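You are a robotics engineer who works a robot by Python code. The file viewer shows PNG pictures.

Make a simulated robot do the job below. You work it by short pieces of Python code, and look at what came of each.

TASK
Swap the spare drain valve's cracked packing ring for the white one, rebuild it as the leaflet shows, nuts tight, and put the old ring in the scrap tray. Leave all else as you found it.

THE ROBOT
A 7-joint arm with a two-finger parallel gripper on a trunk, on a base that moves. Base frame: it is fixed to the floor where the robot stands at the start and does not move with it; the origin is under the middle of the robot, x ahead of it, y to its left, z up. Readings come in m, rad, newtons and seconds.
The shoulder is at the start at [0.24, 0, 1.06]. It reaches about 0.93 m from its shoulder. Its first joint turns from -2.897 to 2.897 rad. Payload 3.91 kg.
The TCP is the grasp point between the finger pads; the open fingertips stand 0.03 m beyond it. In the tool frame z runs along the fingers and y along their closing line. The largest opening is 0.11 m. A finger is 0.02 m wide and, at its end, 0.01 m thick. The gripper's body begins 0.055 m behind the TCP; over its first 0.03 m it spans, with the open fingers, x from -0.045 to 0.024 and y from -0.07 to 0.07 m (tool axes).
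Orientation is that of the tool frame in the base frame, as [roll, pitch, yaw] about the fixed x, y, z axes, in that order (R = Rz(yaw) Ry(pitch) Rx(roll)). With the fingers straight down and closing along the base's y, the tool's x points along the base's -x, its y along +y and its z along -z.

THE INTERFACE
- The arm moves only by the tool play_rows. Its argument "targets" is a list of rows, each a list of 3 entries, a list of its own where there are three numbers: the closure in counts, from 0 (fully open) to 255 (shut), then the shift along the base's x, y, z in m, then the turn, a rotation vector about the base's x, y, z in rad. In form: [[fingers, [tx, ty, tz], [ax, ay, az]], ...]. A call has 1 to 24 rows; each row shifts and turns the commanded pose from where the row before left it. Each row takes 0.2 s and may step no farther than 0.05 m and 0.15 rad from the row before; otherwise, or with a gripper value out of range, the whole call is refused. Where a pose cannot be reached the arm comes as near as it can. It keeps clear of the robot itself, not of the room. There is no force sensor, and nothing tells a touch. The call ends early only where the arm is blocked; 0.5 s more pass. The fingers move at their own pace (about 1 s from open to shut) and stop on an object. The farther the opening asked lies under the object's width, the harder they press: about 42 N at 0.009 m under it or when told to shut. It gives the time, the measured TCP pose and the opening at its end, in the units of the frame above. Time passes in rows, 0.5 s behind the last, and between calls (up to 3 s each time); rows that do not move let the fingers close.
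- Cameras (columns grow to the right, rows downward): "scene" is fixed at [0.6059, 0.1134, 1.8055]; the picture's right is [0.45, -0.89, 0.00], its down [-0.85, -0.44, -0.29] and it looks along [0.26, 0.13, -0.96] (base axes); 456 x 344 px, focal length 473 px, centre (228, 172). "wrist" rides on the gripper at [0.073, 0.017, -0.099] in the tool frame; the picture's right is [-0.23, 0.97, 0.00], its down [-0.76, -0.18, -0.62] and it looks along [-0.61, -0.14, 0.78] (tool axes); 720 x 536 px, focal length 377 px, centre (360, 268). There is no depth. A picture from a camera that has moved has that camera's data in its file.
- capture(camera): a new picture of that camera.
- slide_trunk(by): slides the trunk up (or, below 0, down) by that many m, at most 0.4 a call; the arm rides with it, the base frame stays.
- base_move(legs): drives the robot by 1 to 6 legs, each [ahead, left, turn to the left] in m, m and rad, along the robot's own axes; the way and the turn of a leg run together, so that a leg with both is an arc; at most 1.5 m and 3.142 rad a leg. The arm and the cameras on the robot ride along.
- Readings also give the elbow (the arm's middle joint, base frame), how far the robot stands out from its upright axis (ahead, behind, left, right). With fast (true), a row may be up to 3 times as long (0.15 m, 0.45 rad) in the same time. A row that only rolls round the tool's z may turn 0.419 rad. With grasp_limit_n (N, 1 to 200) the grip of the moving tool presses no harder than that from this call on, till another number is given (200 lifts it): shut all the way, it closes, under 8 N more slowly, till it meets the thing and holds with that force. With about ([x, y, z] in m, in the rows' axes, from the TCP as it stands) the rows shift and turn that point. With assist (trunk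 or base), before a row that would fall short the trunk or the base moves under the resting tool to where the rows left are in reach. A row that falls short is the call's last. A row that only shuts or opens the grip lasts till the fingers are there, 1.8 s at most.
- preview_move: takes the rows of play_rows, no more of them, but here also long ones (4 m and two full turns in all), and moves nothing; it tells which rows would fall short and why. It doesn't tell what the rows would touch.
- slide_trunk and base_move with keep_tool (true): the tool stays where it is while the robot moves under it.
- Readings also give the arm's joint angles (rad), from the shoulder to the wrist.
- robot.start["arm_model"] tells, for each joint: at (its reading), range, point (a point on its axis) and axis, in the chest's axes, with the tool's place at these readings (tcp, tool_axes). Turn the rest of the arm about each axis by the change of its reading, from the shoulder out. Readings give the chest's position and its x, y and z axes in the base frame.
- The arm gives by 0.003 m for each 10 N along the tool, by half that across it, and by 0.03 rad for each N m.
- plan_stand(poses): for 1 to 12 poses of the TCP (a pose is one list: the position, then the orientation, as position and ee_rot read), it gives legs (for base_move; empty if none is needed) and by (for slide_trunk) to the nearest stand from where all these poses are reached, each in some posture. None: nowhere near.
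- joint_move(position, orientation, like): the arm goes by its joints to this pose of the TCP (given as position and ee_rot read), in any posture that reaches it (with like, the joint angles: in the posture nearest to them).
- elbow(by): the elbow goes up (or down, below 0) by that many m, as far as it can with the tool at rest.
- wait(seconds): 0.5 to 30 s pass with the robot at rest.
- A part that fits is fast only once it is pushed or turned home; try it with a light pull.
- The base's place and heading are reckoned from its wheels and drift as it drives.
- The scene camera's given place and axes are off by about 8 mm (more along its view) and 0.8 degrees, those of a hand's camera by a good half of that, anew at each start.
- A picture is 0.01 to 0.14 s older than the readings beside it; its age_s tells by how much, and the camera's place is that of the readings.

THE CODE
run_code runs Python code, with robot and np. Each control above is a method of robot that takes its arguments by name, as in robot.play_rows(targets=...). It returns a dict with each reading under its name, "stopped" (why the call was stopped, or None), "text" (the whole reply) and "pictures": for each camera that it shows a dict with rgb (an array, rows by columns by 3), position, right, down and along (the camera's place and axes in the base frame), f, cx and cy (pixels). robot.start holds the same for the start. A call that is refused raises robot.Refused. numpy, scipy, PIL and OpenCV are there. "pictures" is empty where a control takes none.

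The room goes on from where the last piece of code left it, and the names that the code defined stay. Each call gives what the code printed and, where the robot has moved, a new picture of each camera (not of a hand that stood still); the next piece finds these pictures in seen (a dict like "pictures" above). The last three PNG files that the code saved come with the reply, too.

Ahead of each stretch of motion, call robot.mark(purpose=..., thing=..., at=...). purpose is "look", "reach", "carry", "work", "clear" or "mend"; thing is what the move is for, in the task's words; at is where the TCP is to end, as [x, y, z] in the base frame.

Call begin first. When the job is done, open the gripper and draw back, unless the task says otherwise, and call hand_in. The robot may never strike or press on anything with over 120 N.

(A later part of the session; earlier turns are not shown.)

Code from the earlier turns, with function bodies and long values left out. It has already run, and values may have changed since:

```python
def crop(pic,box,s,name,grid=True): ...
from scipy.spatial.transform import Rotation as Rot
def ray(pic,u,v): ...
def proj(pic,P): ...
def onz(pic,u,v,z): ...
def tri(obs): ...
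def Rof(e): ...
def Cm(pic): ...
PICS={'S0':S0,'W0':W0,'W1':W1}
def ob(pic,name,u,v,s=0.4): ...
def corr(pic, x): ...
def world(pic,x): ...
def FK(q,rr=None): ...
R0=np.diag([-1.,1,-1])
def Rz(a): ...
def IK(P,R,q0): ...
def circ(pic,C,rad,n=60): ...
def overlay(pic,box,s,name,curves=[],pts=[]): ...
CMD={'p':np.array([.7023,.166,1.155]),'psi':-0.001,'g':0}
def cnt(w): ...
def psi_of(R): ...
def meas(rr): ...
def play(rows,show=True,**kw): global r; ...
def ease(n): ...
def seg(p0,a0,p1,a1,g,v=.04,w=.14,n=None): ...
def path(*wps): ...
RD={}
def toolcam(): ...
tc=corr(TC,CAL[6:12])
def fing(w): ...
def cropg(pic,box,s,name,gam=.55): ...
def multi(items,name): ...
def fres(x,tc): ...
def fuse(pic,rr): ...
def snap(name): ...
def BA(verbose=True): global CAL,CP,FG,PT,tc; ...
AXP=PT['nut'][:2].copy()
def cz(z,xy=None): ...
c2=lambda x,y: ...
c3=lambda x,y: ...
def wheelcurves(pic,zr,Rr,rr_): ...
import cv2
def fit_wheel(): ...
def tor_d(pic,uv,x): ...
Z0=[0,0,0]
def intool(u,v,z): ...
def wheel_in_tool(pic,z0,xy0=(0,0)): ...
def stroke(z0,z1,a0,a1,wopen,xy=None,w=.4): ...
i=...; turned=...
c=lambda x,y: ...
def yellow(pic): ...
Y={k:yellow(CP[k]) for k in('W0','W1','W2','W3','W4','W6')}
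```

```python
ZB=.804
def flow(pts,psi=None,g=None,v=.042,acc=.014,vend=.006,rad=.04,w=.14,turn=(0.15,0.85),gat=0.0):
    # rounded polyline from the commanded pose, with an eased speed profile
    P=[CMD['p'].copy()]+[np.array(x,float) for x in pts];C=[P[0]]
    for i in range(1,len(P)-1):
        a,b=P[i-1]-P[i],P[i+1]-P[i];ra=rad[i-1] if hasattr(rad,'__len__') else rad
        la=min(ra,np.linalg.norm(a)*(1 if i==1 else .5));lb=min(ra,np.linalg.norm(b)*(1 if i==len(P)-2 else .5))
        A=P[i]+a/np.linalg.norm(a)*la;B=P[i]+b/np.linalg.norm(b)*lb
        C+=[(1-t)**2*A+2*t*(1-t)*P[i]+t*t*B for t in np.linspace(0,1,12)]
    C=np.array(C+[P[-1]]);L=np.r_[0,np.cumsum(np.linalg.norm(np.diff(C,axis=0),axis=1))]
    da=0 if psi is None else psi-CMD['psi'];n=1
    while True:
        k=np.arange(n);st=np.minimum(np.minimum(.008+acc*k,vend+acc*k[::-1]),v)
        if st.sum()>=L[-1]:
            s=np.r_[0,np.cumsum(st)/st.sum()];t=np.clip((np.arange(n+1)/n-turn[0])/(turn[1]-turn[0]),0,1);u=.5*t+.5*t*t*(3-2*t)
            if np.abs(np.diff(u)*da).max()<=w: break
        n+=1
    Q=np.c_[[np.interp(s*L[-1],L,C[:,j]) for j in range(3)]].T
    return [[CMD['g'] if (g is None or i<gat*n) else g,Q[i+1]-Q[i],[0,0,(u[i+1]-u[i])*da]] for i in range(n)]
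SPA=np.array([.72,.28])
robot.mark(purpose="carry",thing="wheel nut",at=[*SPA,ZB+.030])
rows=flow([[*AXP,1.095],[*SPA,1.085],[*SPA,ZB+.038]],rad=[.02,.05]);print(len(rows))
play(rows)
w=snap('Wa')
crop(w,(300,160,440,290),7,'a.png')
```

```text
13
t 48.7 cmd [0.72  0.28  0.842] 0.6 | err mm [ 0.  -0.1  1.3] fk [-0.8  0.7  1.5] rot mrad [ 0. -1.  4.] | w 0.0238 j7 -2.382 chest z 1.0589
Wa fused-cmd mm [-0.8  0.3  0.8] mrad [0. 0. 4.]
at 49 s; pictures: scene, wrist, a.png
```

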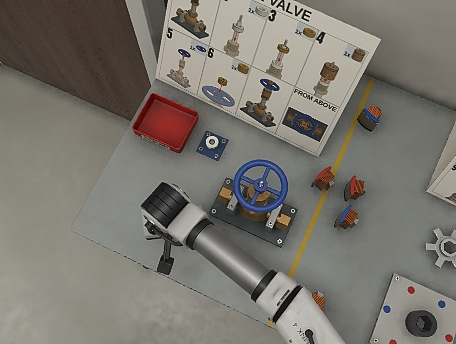

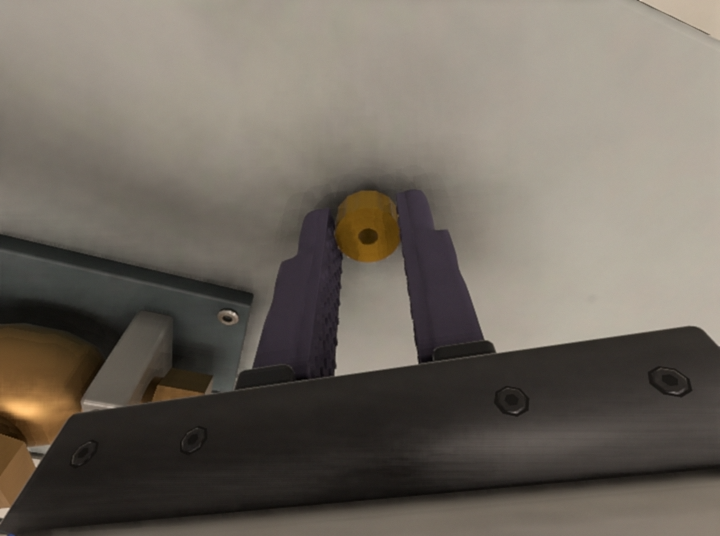

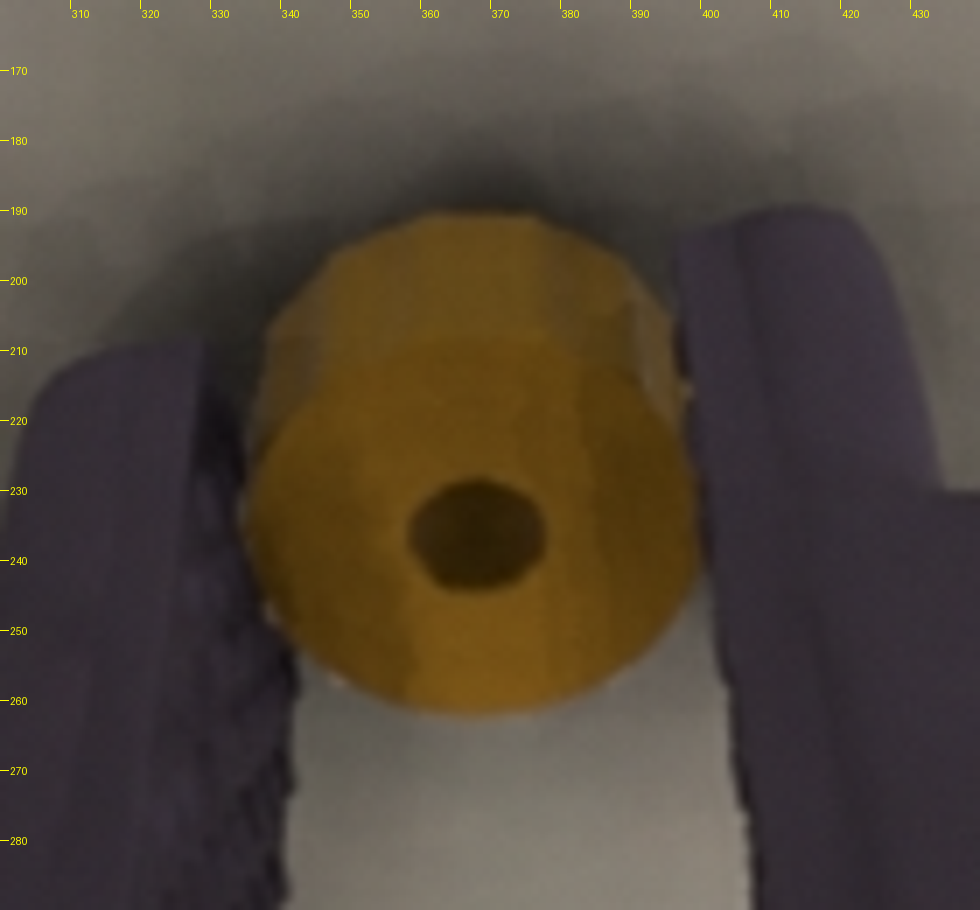

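```python
overlay(w,(200,275,270,345),12,'a.png',[],[proj(w,PT['vFL'])])
play(path(dict(p=[*SPA,ZB+.028],v=.005)))
w=snap('Wb')
overlay(w,(200,275,270,345),12,'b.png',[],[proj(w,PT['vFL'])])
```

```text
t 49.5 cmd [0.72  0.28  0.832] 0.6 | err mm [1.4 0.9 0.7] fk [0.1 0.2 1.6] rot mrad [-1.  0.  4.] | w 0.0238 j7 -2.382 chest z 1.0589
Wb fused-cmd mm [0.4 0.1 0.7] mrad [-1.  1.  4.]
at 50 s; pictures: scene, wrist, a.png, b.png
```

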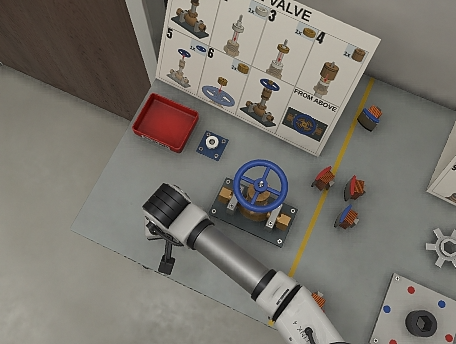

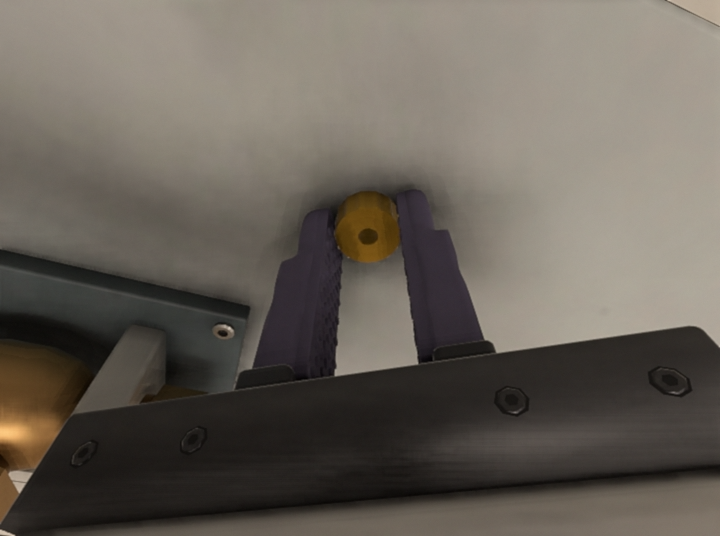

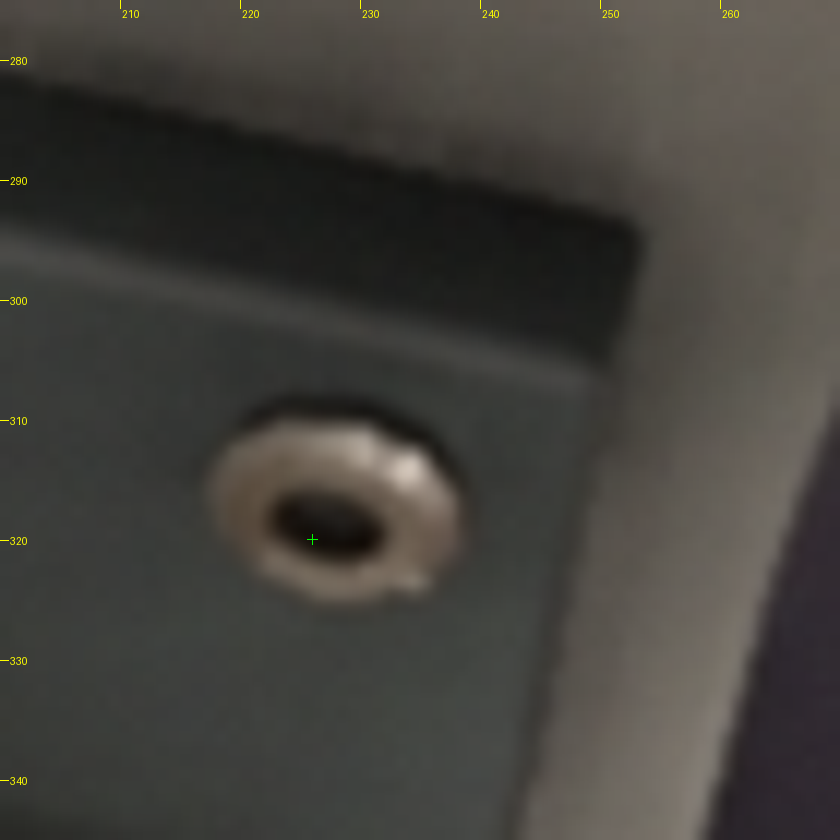

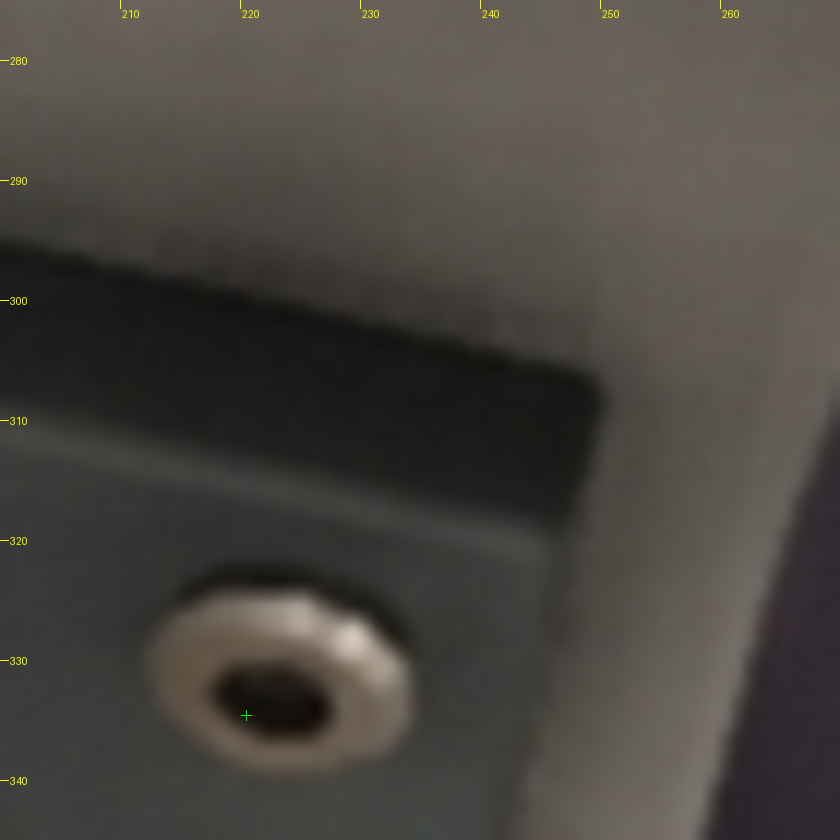

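```python
ob('Wa','vFL',200+327/12,275+526/12);ob('Wb','vFL',200+273/12,275+702/12)
BA(False);print(PT['vFL'],PT['nut'])
for k,top,bot in(('Wa',(200+603/12,275+385/12),(200+645/12,275+228/12)),('Wb',(200+550/12,275+553/12),(200+604/12,275+385/12))):
    T=onz(CP[k],*top,PT['vFL'][2]-.002);print(T,[(z,np.round(proj(CP[k],[T[0],T[1],z])-bot,1)) for z in(.802,.804,.806)])
multi([(PICS[k],(330,175,410,275),8) for k in('Wa','Wb')],'a.png')
```

```text
cost 25.535550492418707 n 140
wrist [-0.0023 -0.0027 -0.0003 -0.0033 -0.0053  0.002 ] [0.0003 0.0015 0.0019 0.0014 0.0012 0.001 ] 
finger [ 0.0001 -0.      0.0261  0.0098  0.0006]
big W0 clamp [1.0087 0.6158]
[0.7941 0.238  0.8153] [0.8337 0.1639 1.0335]
[0.7844 0.2467 0.8133] [(0.802, array([ 1.7, -3.1])), (0.804, array([ 0.9, -0.3])), (0.806, array([-0. ,  2.4]))]
[0.7844 0.2462 0.8133] [(0.802, array([ 1.2, -3.6])), (0.804, array([ 0.3, -0.6])), (0.806, array([-0.7,  2.4]))]
at 50 s; pictures: a.png
```

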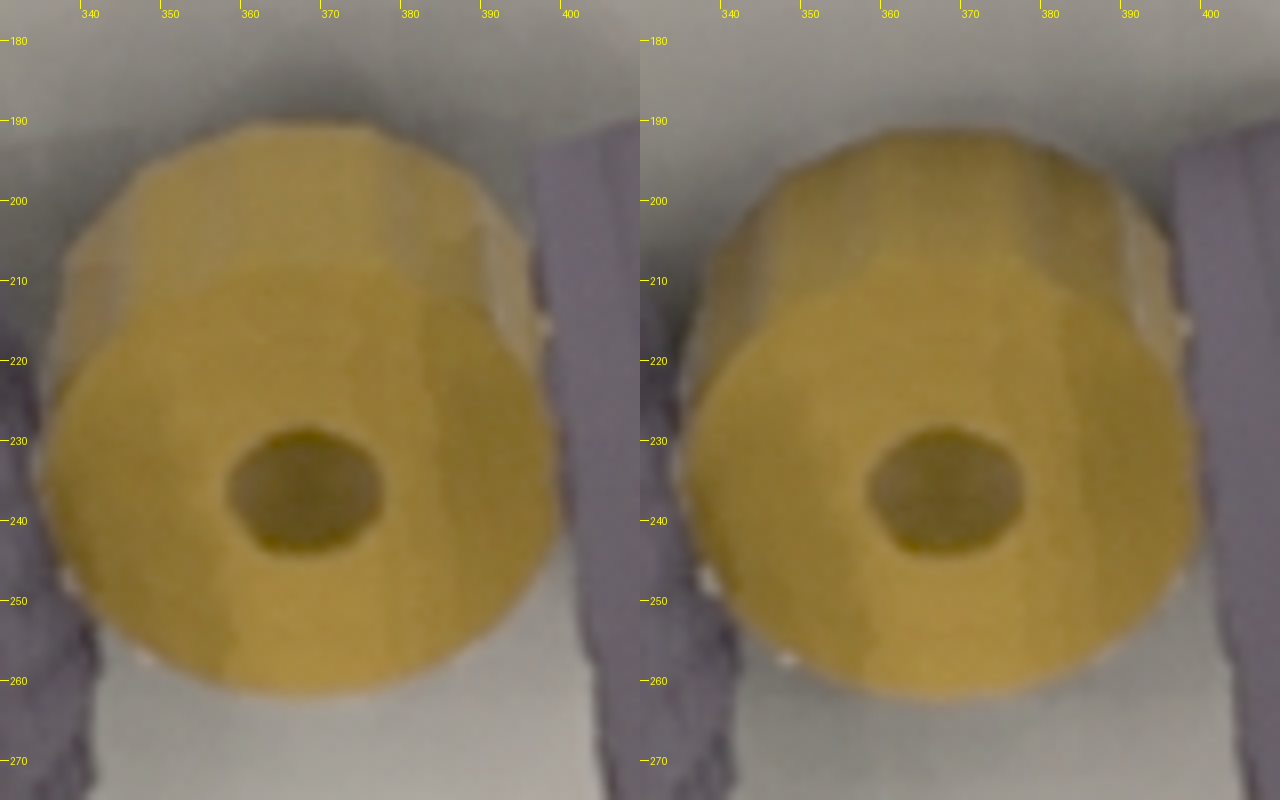

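```python
AXP=np.array([.8336,.1638])
import matplotlib; matplotlib.use('Agg'); import matplotlib.pyplot as plt
fig,ax=plt.subplots(2,1,figsize=(14,8))
for k in('W2','W3','W6','W9'):
    pic=CP.get(k) or corr(PICS[k],CAL[6:12])
    im=pic['rgb'].astype(float); m=(((im[...,2]-im[...,0])>12)&((im[...,2]-im[...,1])>8)).astype(np.uint8)
    cs,_=cv2.findContours(m,cv2.RETR_LIST,cv2.CHAIN_APPROX_NONE);e=np.concatenate([c_[:,0] for c_ in cs if len(c_)>100])+.5
    d=tor_d(pic,e,[*AXP,1.015,.0417,.0056]);P=np.array([onz(pic,u,v,1.015)[:2]-AXP for u,v in e]);rr=np.hypot(*P.T);a=np.arctan2(P[:,1],P[:,0])
    ok=(np.abs(d)<.002)&(rr>.044);a,d=a[ok],d[ok]
    A=np.c_[np.ones_like(a),np.cos(a),np.sin(a),np.cos(2*a),np.sin(2*a)];d=d-A@np.linalg.lstsq(A,d,rcond=None)[0]
    ax[0].plot(np.degrees(a),d*1000,'.',ms=2);ax[1].plot(range(8,40),[abs((d*np.exp(1j*n*a)).mean())*1000 for n in range(8,40)],'o-')
fig.savefig('a.png')
```

```text
Traceback (most recent call last):
  File "code31", line 3, in <module>
    import matplotlib; matplotlib.use('Agg'); import matplotlib.pyplot as plt
    ^^^^^^^^^^^^^^^^^
ModuleNotFoundError: No module named 'matplotlib'
at 50 s; pictures: none, as the robot has not moved
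```

```python
for k in('W2','W3','W6','W9'):
    pic=CP.get(k) or corr(PICS[k],CAL[6:12])
    im=pic['rgb'].astype(float); m=(((im[...,2]-im[...,0])>12)&((im[...,2]-im[...,1])>8)).astype(np.uint8)
    cs,_=cv2.findContours(m,cv2.RETR_LIST,cv2.CHAIN_APPROX_NONE);e=np.concatenate([c_[:,0] for c_ in cs if len(c_)>100])+.5
    d=tor_d(pic,e,[*AXP,1.015,.0417,.0056]);P=np.array([onz(pic,u,v,1.015)[:2]-AXP for u,v in e]);rr=np.hypot(*P.T);a=np.arctan2(P[:,1],P[:,0])
    ok=(np.abs(d)<.0015)&(rr>.044);a,d=a[ok],d[ok]
    A=np.c_[np.ones_like(a),np.cos(a),np.sin(a),np.cos(2*a),np.sin(2*a)];d=d-A@np.linalg.lstsq(A,d,rcond=None)[0]
    H={n:(d*np.exp(1j*n*a)).mean()*1000 for n in range(8,40)};b=sorted(H,key=lambda n:-abs(H[n]))[:3]
    print(k,[(n,round(abs(H[n]),3),round(np.angle(H[n])/n,3)) for n in b])
```

```text
W2 [(24, np.float64(0.076), np.float64(0.047)), (8, np.float64(0.051), np.float64(-0.313)), (19, np.float64(0.028), np.float64(0.056))]
W3 [(24, np.float64(0.067), np.float64(0.055)), (10, np.float64(0.036), np.float64(0.149)), (8, np.float64(0.032), np.float64(-0.156))]
W6 [(24, np.float64(0.063), np.float64(0.056)), (9, np.float64(0.061), np.float64(-0.249)), (25, np.float64(0.047), np.float64(-0.053))]
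W9 [(24, np.float64(0.06), np.float64(0.039)), (9, np.float64(0.057), np.float64(-0.264)), (23, np.float64(0.054), np.float64(-0.108))]
at 50 s; pictures: none, as the robot has not moved
```

```python
NUT_SET=dict(p=CMD['p'].copy(),psi=CMD['psi'])
robot.mark(purpose="clear",thing="wheel nut",at=[*SPA,.87])
play([[cnt(.04),Z0,Z0]],show=False)
robot.mark(purpose="reach",thing="handwheel",at=[*AXP,1.036])
PW=.179
rows=flow([[*SPA,1.095],[*AXP,1.095],[*AXP,1.036]],psi=PW,g=0,gat=.15,rad=[.05,.03]);print(len(rows))
play(rows)
w=snap('Wc');print(wheel_in_tool(w,.021))
crop(w,(220,90,520,340),4,'a.png')
```

```text
14
t 53.5 cmd [0.8336 0.1638 1.036 ] 0.179 | err mm [ 0.4 -0.2  0.1] fk [-0.1 -0.   1.1] rot mrad [-1.  2.  4.] | w 0.1095 j7 -2.508 chest z 1.0591
Wc fused-cmd mm [-0.1 -0.1  0.4] mrad [-2.  2.  4.]
[-0.      0.0001  0.0223]
at 53 s; pictures: scene, wrist, a.png
```

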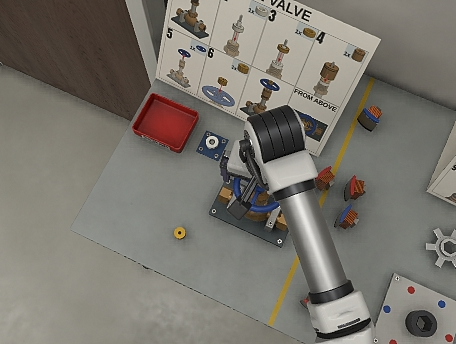

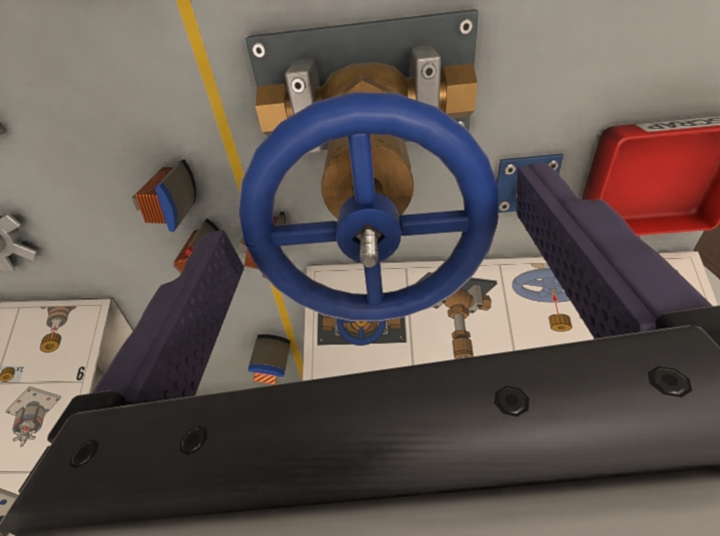

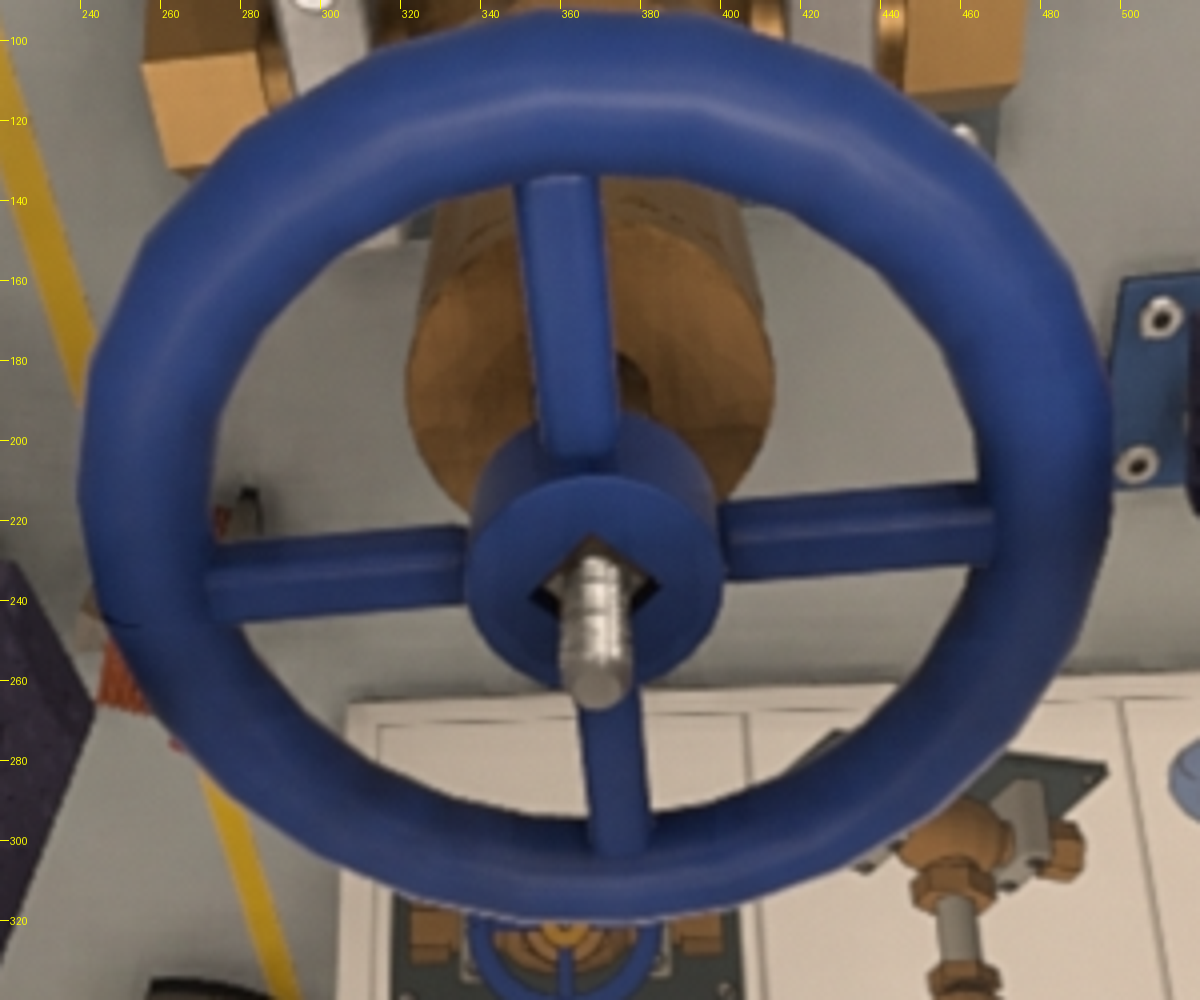

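```python
play(path(dict(d=[0,0,-.001]))+[[255,Z0,Z0]])
w=snap('Wd');print(wheel_in_tool(w,.021))
robot.mark(purpose="carry",thing="handwheel",at=[.70,.15,ZB+.028])
play(path(dict(d=[0,0,.008],v=.004)))
w=snap('We');print(wheel_in_tool(w,.021))
multi([(PICS[k],(320,170,420,290),7) for k in('Wd','We')],'a.png')
```

```text
t 54.6 cmd [0.8336 0.1638 1.035 ] 0.179 | err mm [ 0.4 -0.6  1.1] fk [-0.4 -0.6  0.9] rot mrad [-1.  2.  4.] | w 0.0944 j7 -2.506 chest z 1.0591
Wd fused-cmd mm [-0.2 -0.6  1.1] mrad [-1.  2.  3.]
[-0.0001 -0.      0.021 ]
t 55.4 cmd [0.8336 0.1638 1.043 ] 0.179 | err mm [-0.1 -1.3  0.9] fk [-0.2  0.3  0.6] rot mrad [-1.  2.  4.] | w 0.0944 j7 -2.51 chest z 1.0591
We fused-cmd mm [ 0.1 -0.5  0.7] mrad [-1.  2.  4.]
[-0.0001 -0.      0.021 ]
at 55 s; pictures: scene, wrist, a.png
```

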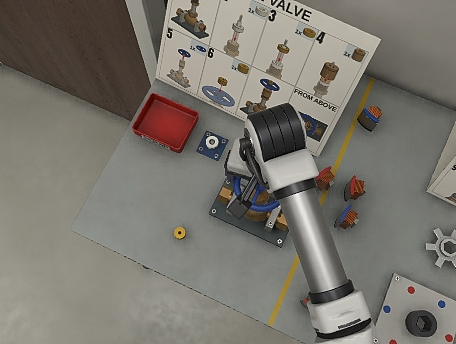

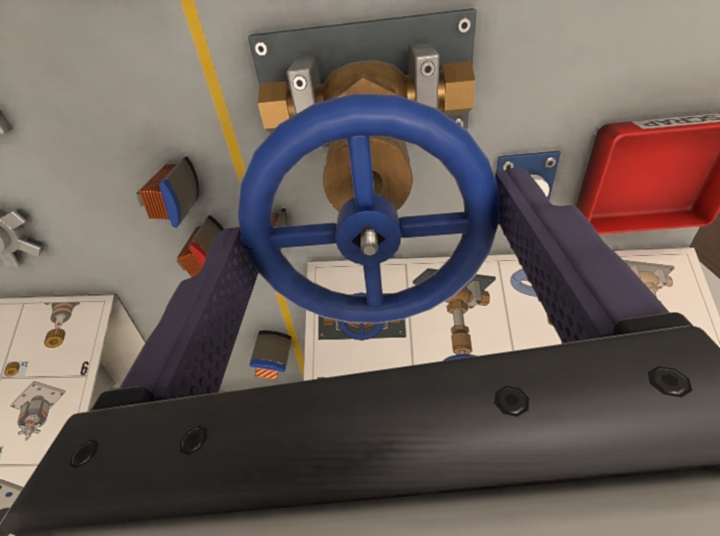

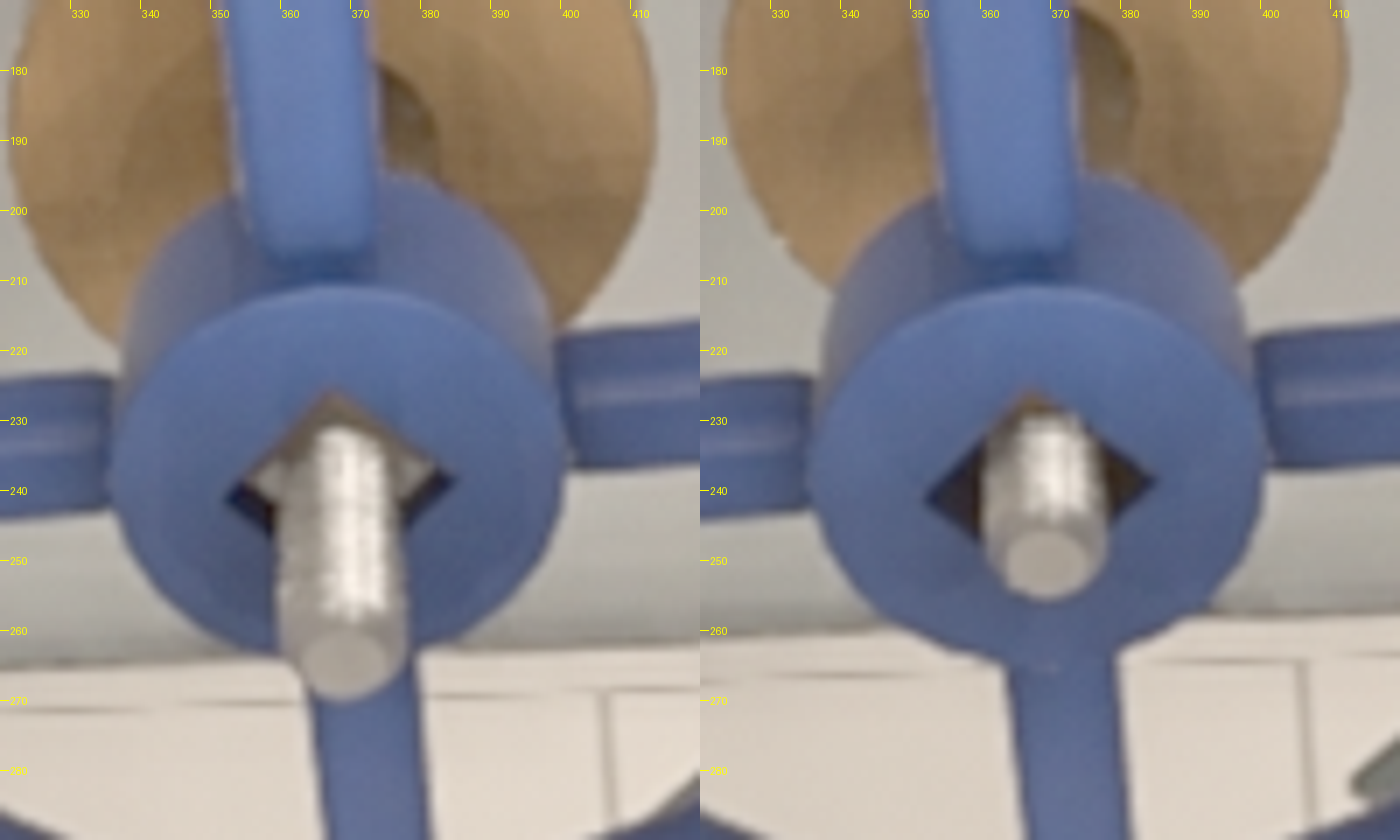

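```python
SPB=np.array([.70,.15])
rows=flow([[*AXP,1.09],[*SPB,1.085],[*SPB,ZB+.0255]],rad=[.018,.05],vend=.004);print(len(rows))
play(rows)
w=snap('Wf');print(wheel_in_tool(w,.021))
```

```text
13
t 58.2 cmd [0.7    0.15   0.8295] 0.179 | err mm [ 0.  -1.2  0.4] fk [-0.2 -1.9  0.4] rot mrad [-1.  2.  4.] | w 0.0944 j7 -2.34 chest z 1.0573
Wf fused-cmd mm [-0.2 -1.1  0.8] mrad [-1.  2.  4.]
[-0.0001 -0.      0.021 ]
at 58 s; pictures: scene, wrist
```

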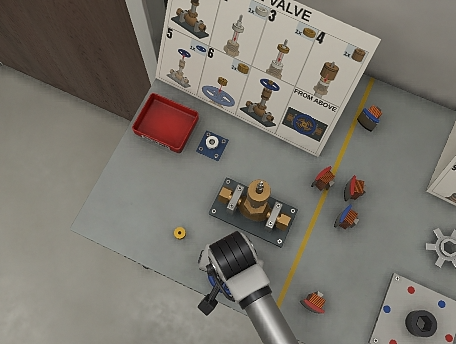

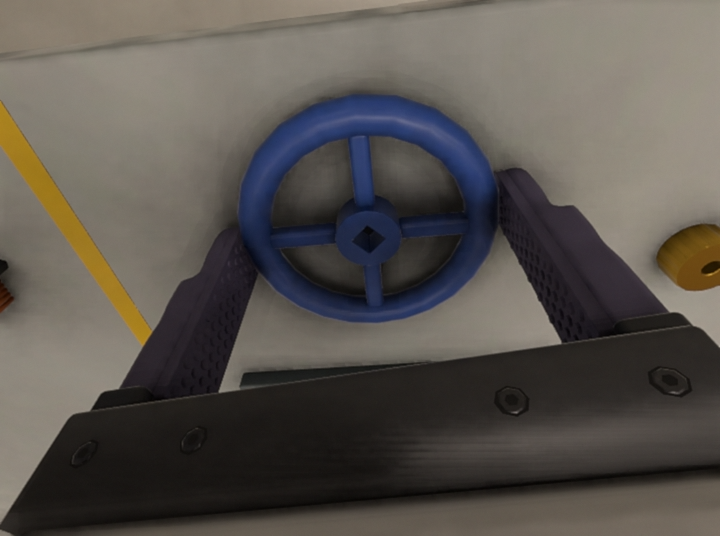

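```python
WH_SET=dict(p=CMD['p'].copy(),psi=CMD['psi'])
robot.mark(purpose="clear",thing="handwheel",at=[*SPB,.87])
play([[0,Z0,Z0]],show=False)
w=snap('Wg');print(wheel_in_tool(w,.021))
robot.mark(purpose="reach",thing="packing nut",at=[*AXP,1.035])
rows=flow([[*SPB,1.095],[*AXP,1.095],[*AXP,1.04]],psi=-5.2,g=cnt(.062),gat=.2,rad=[.05,.025],w=.42,turn=(.22,1.0));print(len(rows))
play(rows,fast=True)
w=snap('Wh')
overlay(w,(290,100,450,290),6,'a.png',[circ(w,cz(.986),.0195),circ(w,cz(.947),.0195),circ(w,cz(1.0352),.002)])
```

```text
Wg fused-cmd mm [-0.1 -1.   0.7] mrad [-1.  2.  4.]
[-0.0002 -0.      0.021 ]
21
t 64.5 cmd [0.8336 0.1638 1.04  ] -5.2 | err mm [-0.9 -2.1  1.2] fk [ 0.4 -1.5  1.1] rot mrad [-1.  2.  5.] | w 0.0621 j7 2.813 chest z 1.0604
Wh fused-cmd mm [-0.4 -1.8  1.1] mrad [-1.  3.  5.]
at 65 s; pictures: scene, wrist, a.png
```

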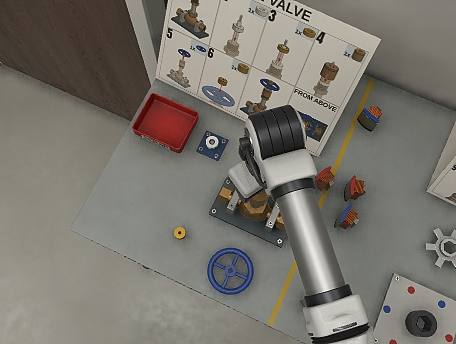

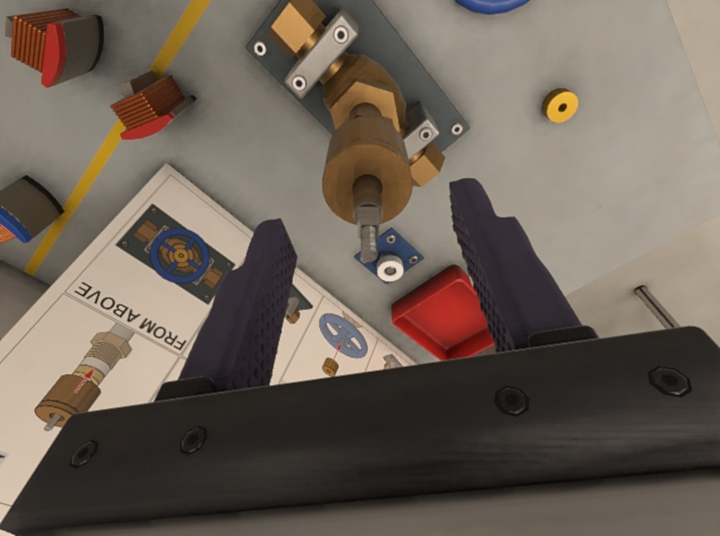

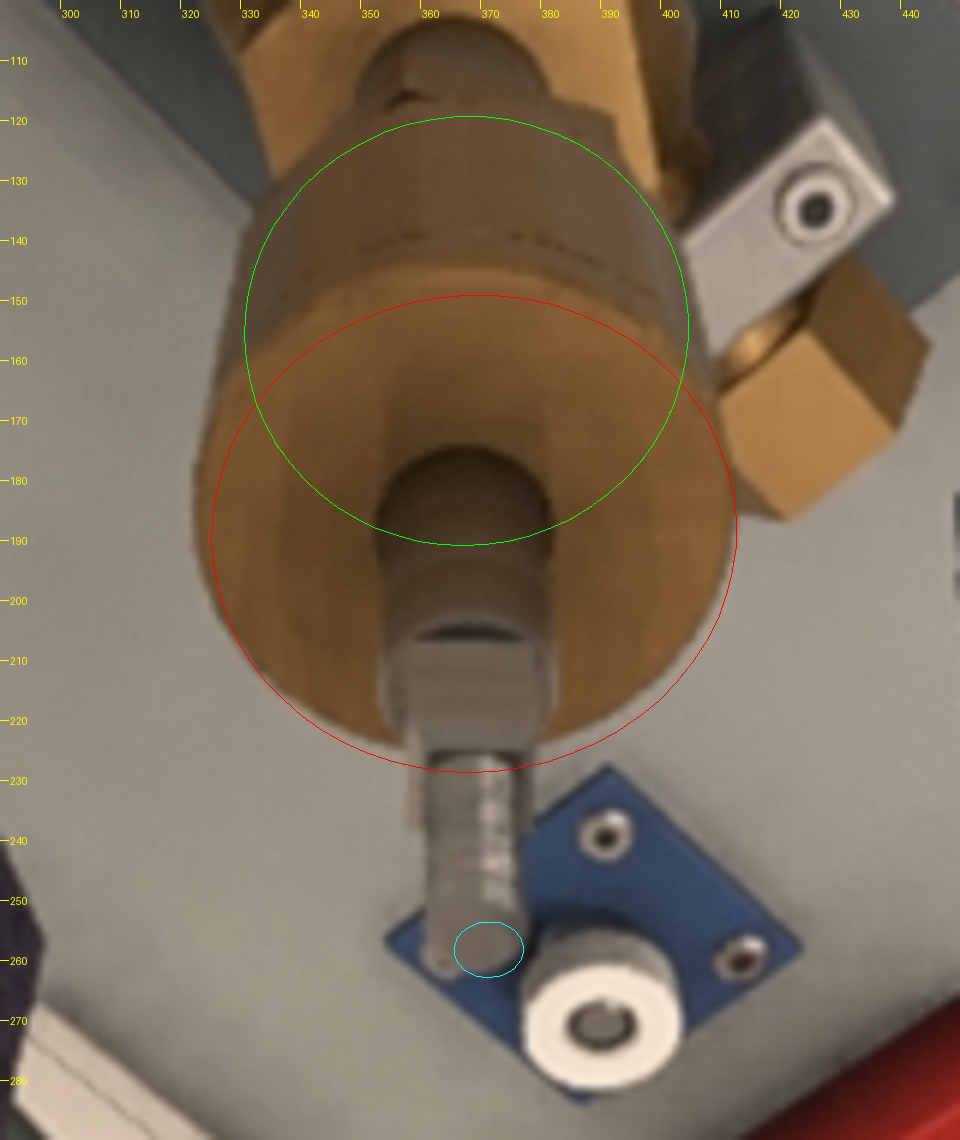

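```python
def spot(pic,u,v,rad=3.2):
    # centre of a dark screw socket near (u,v)
    g=pic['rgb'].astype(float).mean(2)
    yy,xx=np.mgrid[:g.shape[0],:g.shape[1]]+.5
    gs=cv2.GaussianBlur(g,(0,0),1.0);m=np.hypot(xx-u,yy-v)<2.8;i=np.argmin(np.where(m,gs,999));u,v=xx.flat[i],yy.flat[i]
    for _ in range(4):
        m=np.hypot(xx-u,yy-v)<rad;lo=g[m].min();hi=g[m].max();wt=np.clip((lo+.55*(hi-lo))-g,0,None)*m;u,v=(wt*xx).sum()/wt.sum(),(wt*yy).sum()/wt.sum()
    return u,v
for n in('vBR','vFL','clamp','clampBR','clampFL','blueFR','blueFL'):
    u=proj(w,PT[n]);s_=spot(w,*u);print(n,u,np.round(s_,1));ob('Wh',n,*s_)
c=lambda x,y:(290+x/6,100+y/6)
ob('Wh','ring',*c(602,1025));ob('Wh','tip',*c(477,952),.6)
ob('Wd','tip',320+343/7,170+662/7,.6);ob('We','tip',320+(1044-700)/7,170+560/7,.6);ob('W2','tip',270+618/6,948/6,.5);ob('W3','tip',270+576/6,80+748/6);ob('W4','tip',270+590/6,130+660/6)
for k in('Wd','We'):
    q=corr(PICS[k],CAL[6:12])
    for n in('vFR','vFL','clamp','clampFL','blueFR'): ob(k,n,*spot(q,*proj(q,PT[n])))
AX=[(['vFR','vFL','vBR','vBL'],['nut','tip']),(['clamp','clampBR','clampFL','clampBL'],['nut','tip'])]
BA()
def tool_of(k):
    q=CP[k];R=Cm(q)@Cm(tc).T;return q['position']-R@tc['position'],R
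for k in('W3','W4','W6','Wa','Wb','Wd','We','Wh'):
    P,R=tool_of(k);print(k,np.round((P-RD[k][0]['p'])*1000,1),np.round(Rot.from_matrix(R@(Rz(RD[k][0]['psi'])@R0).T).as_rotvec()*1000),RD[k][1]['robot x, y, heading'])
```

```text
vBR [261.0999  49.8956] [260.  49.]
vFL [457.219  130.2503] [457.1 129.6]
clamp [342.2143  36.006 ] [341.   35.1]
clampBR [300.2261  84.361 ] [299.1  83.5]
clampFL [426.3588 135.8552] [426.1 135.2]
blueFR [391.5828 240.06  ] [391.  239.8]
blueFL [413.8681 260.5905] [413.9 260.9]
cost 45.55801057163213 n 189
wrist [-0.0022 -0.0028 -0.0003 -0.0033 -0.0057  0.0021] [0.0002 0.0015 0.0019 0.0013 0.0011 0.001 ] 
finger [0.0001 0.     0.0261 0.0098 0.0006]
blueBR [0.9464 0.295  0.8097] [0.001  0.0007 0.0028]
blueFL [0.9066 0.3313 0.8098] [0.0008 0.0009 0.0027]
blueFR [0.9093 0.2931 0.8098] [0.0008 0.0006 0.0028]
clamp [0.8158 0.1197 0.8649] [0.0003 0.0003 0.0025]
clampBL [0.8517 0.2076 0.865 ] [0.0004 0.0003 0.0025]
clampBR [0.8558 0.1216 0.865 ] [0.0004 0.0003 0.0025]
clampFL [0.8118 0.2058 0.8649] [0.0003 0.0003 0.0025]
corner [0.6185 0.495  0.8002] [0.0021 0.0035 0.0043]
leafc [1.0136 0.091  0.8055] [0.0038 0.0007 0.0063]
nut [0.8337 0.1637 1.0336] [0.0003 0.0003 0.0024]
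ring [0.9263 0.3127 0.8293] [0.001  0.0011 0.003 ]
tip [0.8337 0.1636 1.0351] [0.0003 0.0003 0.0024]
vBL [0.8661 0.2412 0.8155] [0.0004 0.0004 0.0025]
vBR [0.8733 0.0895 0.8155] [0.0004 0.0003 0.0025]
vFL [0.7941 0.2379 0.8154] [0.0003 0.0003 0.0025]
vFR [0.8013 0.086  0.8155] [0.0004 0.0004 0.0025]
big W0 clamp [0.9656 0.72  ]
big Wd blueFR [ 1.3403 -0.4661]
big We blueFR [-0.4726 -0.9934]
W3 [1.  0.8 0. ] [-2. -3. -6.] [0.1484, 0.2207, -0.004]
W4 [-0.  -0.4 -0.4] [-2. -2.  4.] [0.1484, 0.2207, -0.004]
W6 [ 0.  -0.6 -1.9] [-3.  0.  4.] [0.1484, 0.2207, -0.004]
Wa [-0.8  0.2  0.8] [0. 0. 3.] [0.1484, 0.2207, -0.004]
Wb [ 0.5 -0.3  0.7] [-1.  1.  4.] [0.1484, 0.2207, -0.004]
Wd [-0.3 -0.2  1. ] [-0.  2.  4.] [0.1484, 0.2207, -0.004]
We [ 0.1 -0.4  0.4] [-2.  3.  4.] [0.1484, 0.2207, -0.004]
Wh [-0.4 -1.4  0.6] [-1.  3.  4.] [0.1484, 0.2207, -0.004]
at 65 s; pictures: none, as the robot has not moved
```

```python
AXP=np.array([.8337,.1639])
robot.mark(purpose="reach",thing="packing nut",at=[*AXP,.994])
play(path(dict(p=[*AXP,.9935],v=.015))+[[255,Z0,Z0]])
w=snap('Wi')
robot.mark(purpose="work",thing="packing nut",at=[*AXP,.997])
play(path(dict(p=[*AXP,.997],psi=.6,w=.38)),fast=True)
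w=snap('Wj')
multi([(PICS[k],(300,150,440,380),5) for k in('Wi','Wj')],'a.png')
```

```text
t 67.0 cmd [0.8337 0.1639 0.9935] -5.2 | err mm [ 0.2 -2.3  0.4] fk [ 1.1 -0.3  2.5] rot mrad [-1.  2.  5.] | w 0.0411 j7 2.841 chest z 1.0602
Wi fused-cmd mm [ 0.1 -1.3  1. ] mrad [-1.  3.  5.]
t 70.9 cmd [0.8337 0.1639 0.997 ] 0.6 | err mm [-1.3 -0.7 -1.1] fk [-0.5 -1.7  0.1] rot mrad [-1.  4.  9.] | w 0.0411 j7 -2.887 chest z 1.0632
Wj fused-cmd mm [-1.2 -1.1 -0.6] mrad [-0.  4.  8.]
at 71 s; pictures: scene, wrist, a.png
```

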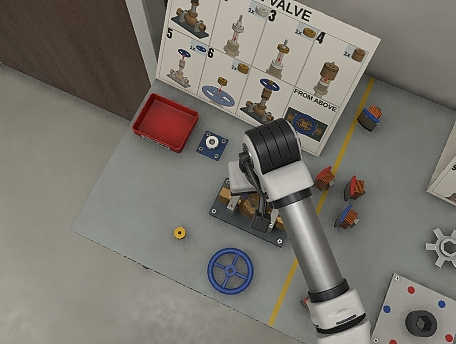

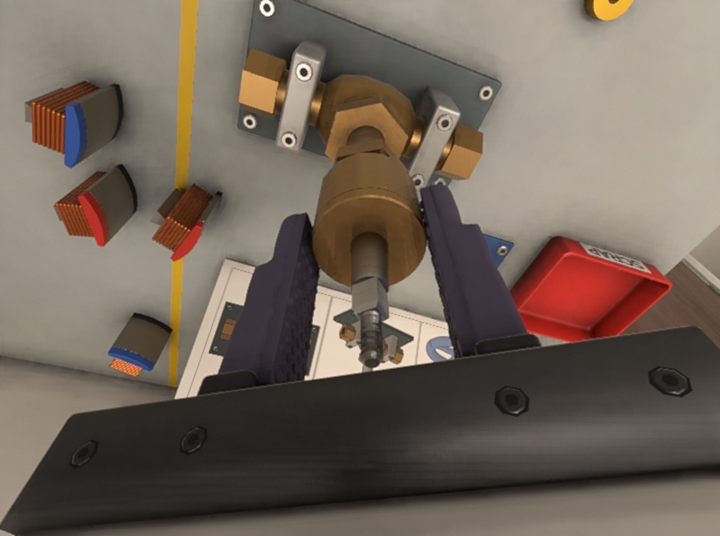

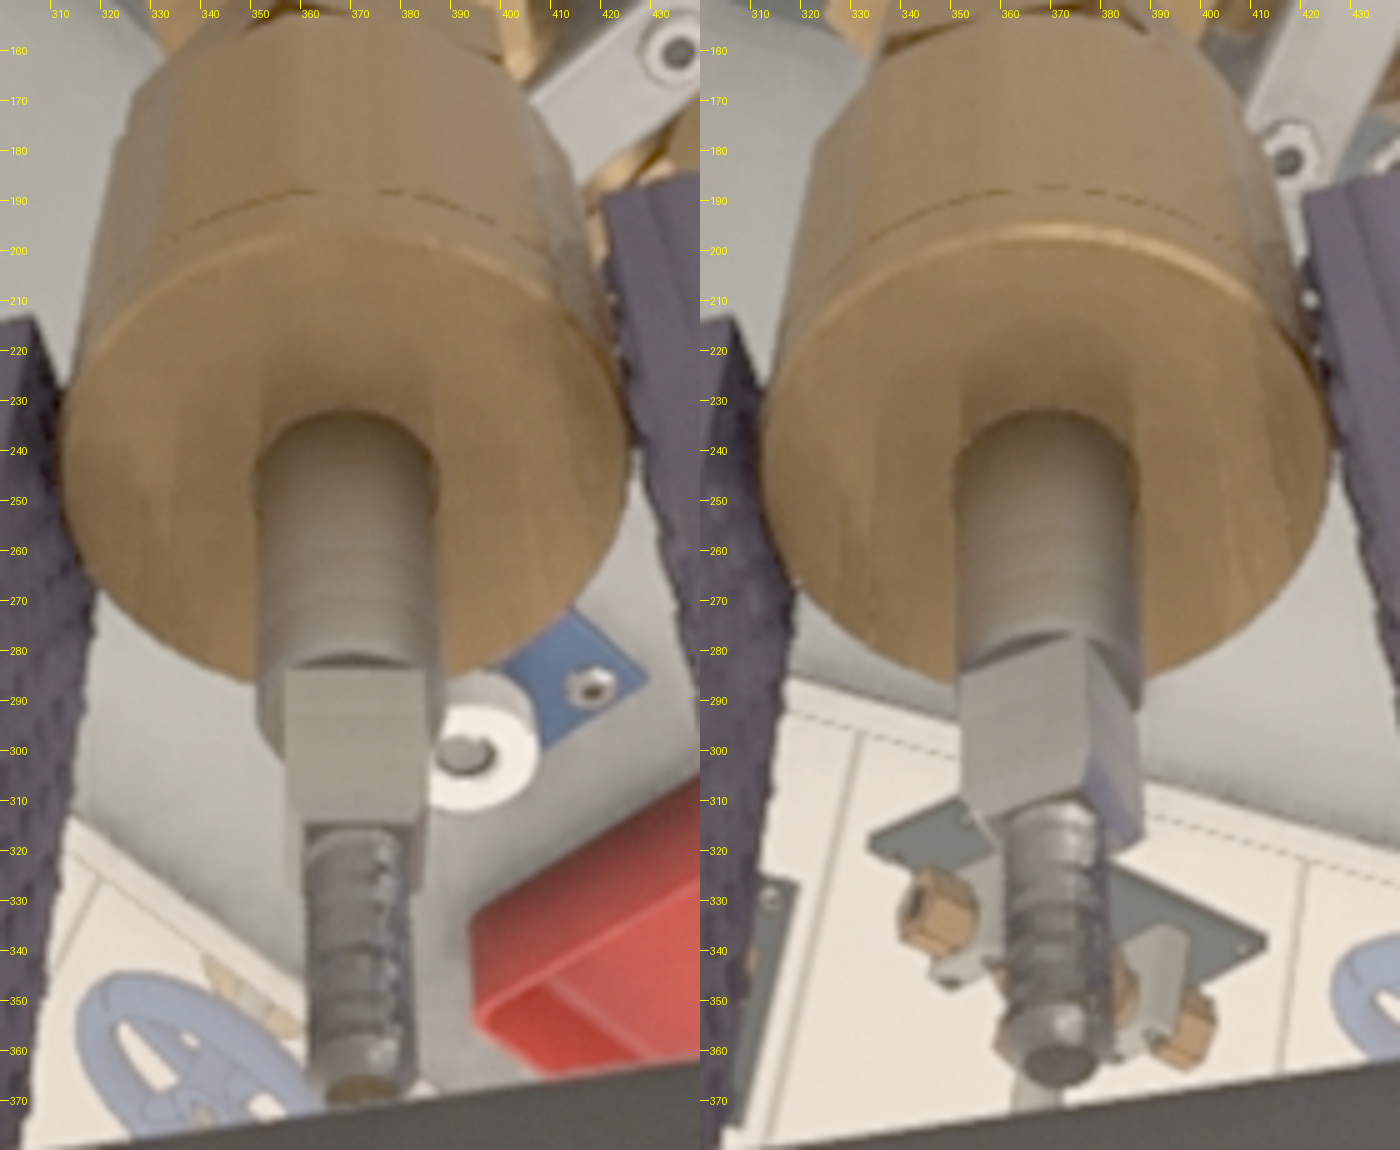

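```python
tp=5.8
for i in range(4):
    zg=.9935+tp/(2*np.pi)*.002
    stroke(zg,zg+.00185+.0035,-5.2,.6,.052);tp+=5.8
    w=snap('Wp%d'%i);lag=CMD['p'][2]-w['P'][2];print('lag',lag,'turns',tp/2/np.pi)
    if lag<.0010: break
multi([(PICS['Wp%d'%k],(320,130,420,380),4) for k in range(i+1)],'a.png')
```

```text
t 79.4 cmd [0.8337 0.1639 1.0007] 0.6 | err mm [-0.4 -1.4 -2.2] fk [-1.9  0.  -2.5] rot mrad [-3.  4.  9.] | w 0.0412 j7 -2.89 chest z 1.0598
Wp0 fused-cmd mm [-1.4 -1.2 -2.4] mrad [-3.  5.  8.]
lag 0.0023582549666553154 turns 1.8461973398659859
t 88.0 cmd [0.8337 0.1639 1.0025] 0.6 | err mm [-0.7 -1.3 -3.9] fk [ 0.  -1.5 -4.4] rot mrad [-2.  1.  3.] | w 0.0413 j7 -2.88 chest z 1.0582
Wp1 fused-cmd mm [-1.  -1.5 -4.5] mrad [-1.  1.  2.]
lag 0.004487282514426316 turns 2.7692960097989787
t 96.8 cmd [0.8337 0.1639 1.0044] 0.6 | err mm [-0.6 -2.  -6.2] fk [ 0.2 -1.6 -4.3] rot mrad [-5.  5. 12.] | w 0.0413 j7 -2.892 chest z 1.059
Wp2 fused-cmd mm [-0.8 -1.3 -5.1] mrad [-3.  5. 10.]
lag 0.005081385397559646 turns 3.6923946797319718
t 105.0 cmd [0.8337 0.1639 1.0062] 0.6 | err mm [-0.4 -1.  -3.4] fk [-0.7 -3.1 -4.8] rot mrad [2. 0. 5.] | w 0.0414 j7 -2.896 chest z 1.0597
Wp3 fused-cmd mm [-0.9 -2.1 -4.4] mrad [1. 3. 5.]
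lag 0.004352341328241804 turns 4.615493349664965
at 105 s; pictures: scene, wrist, a.png
```

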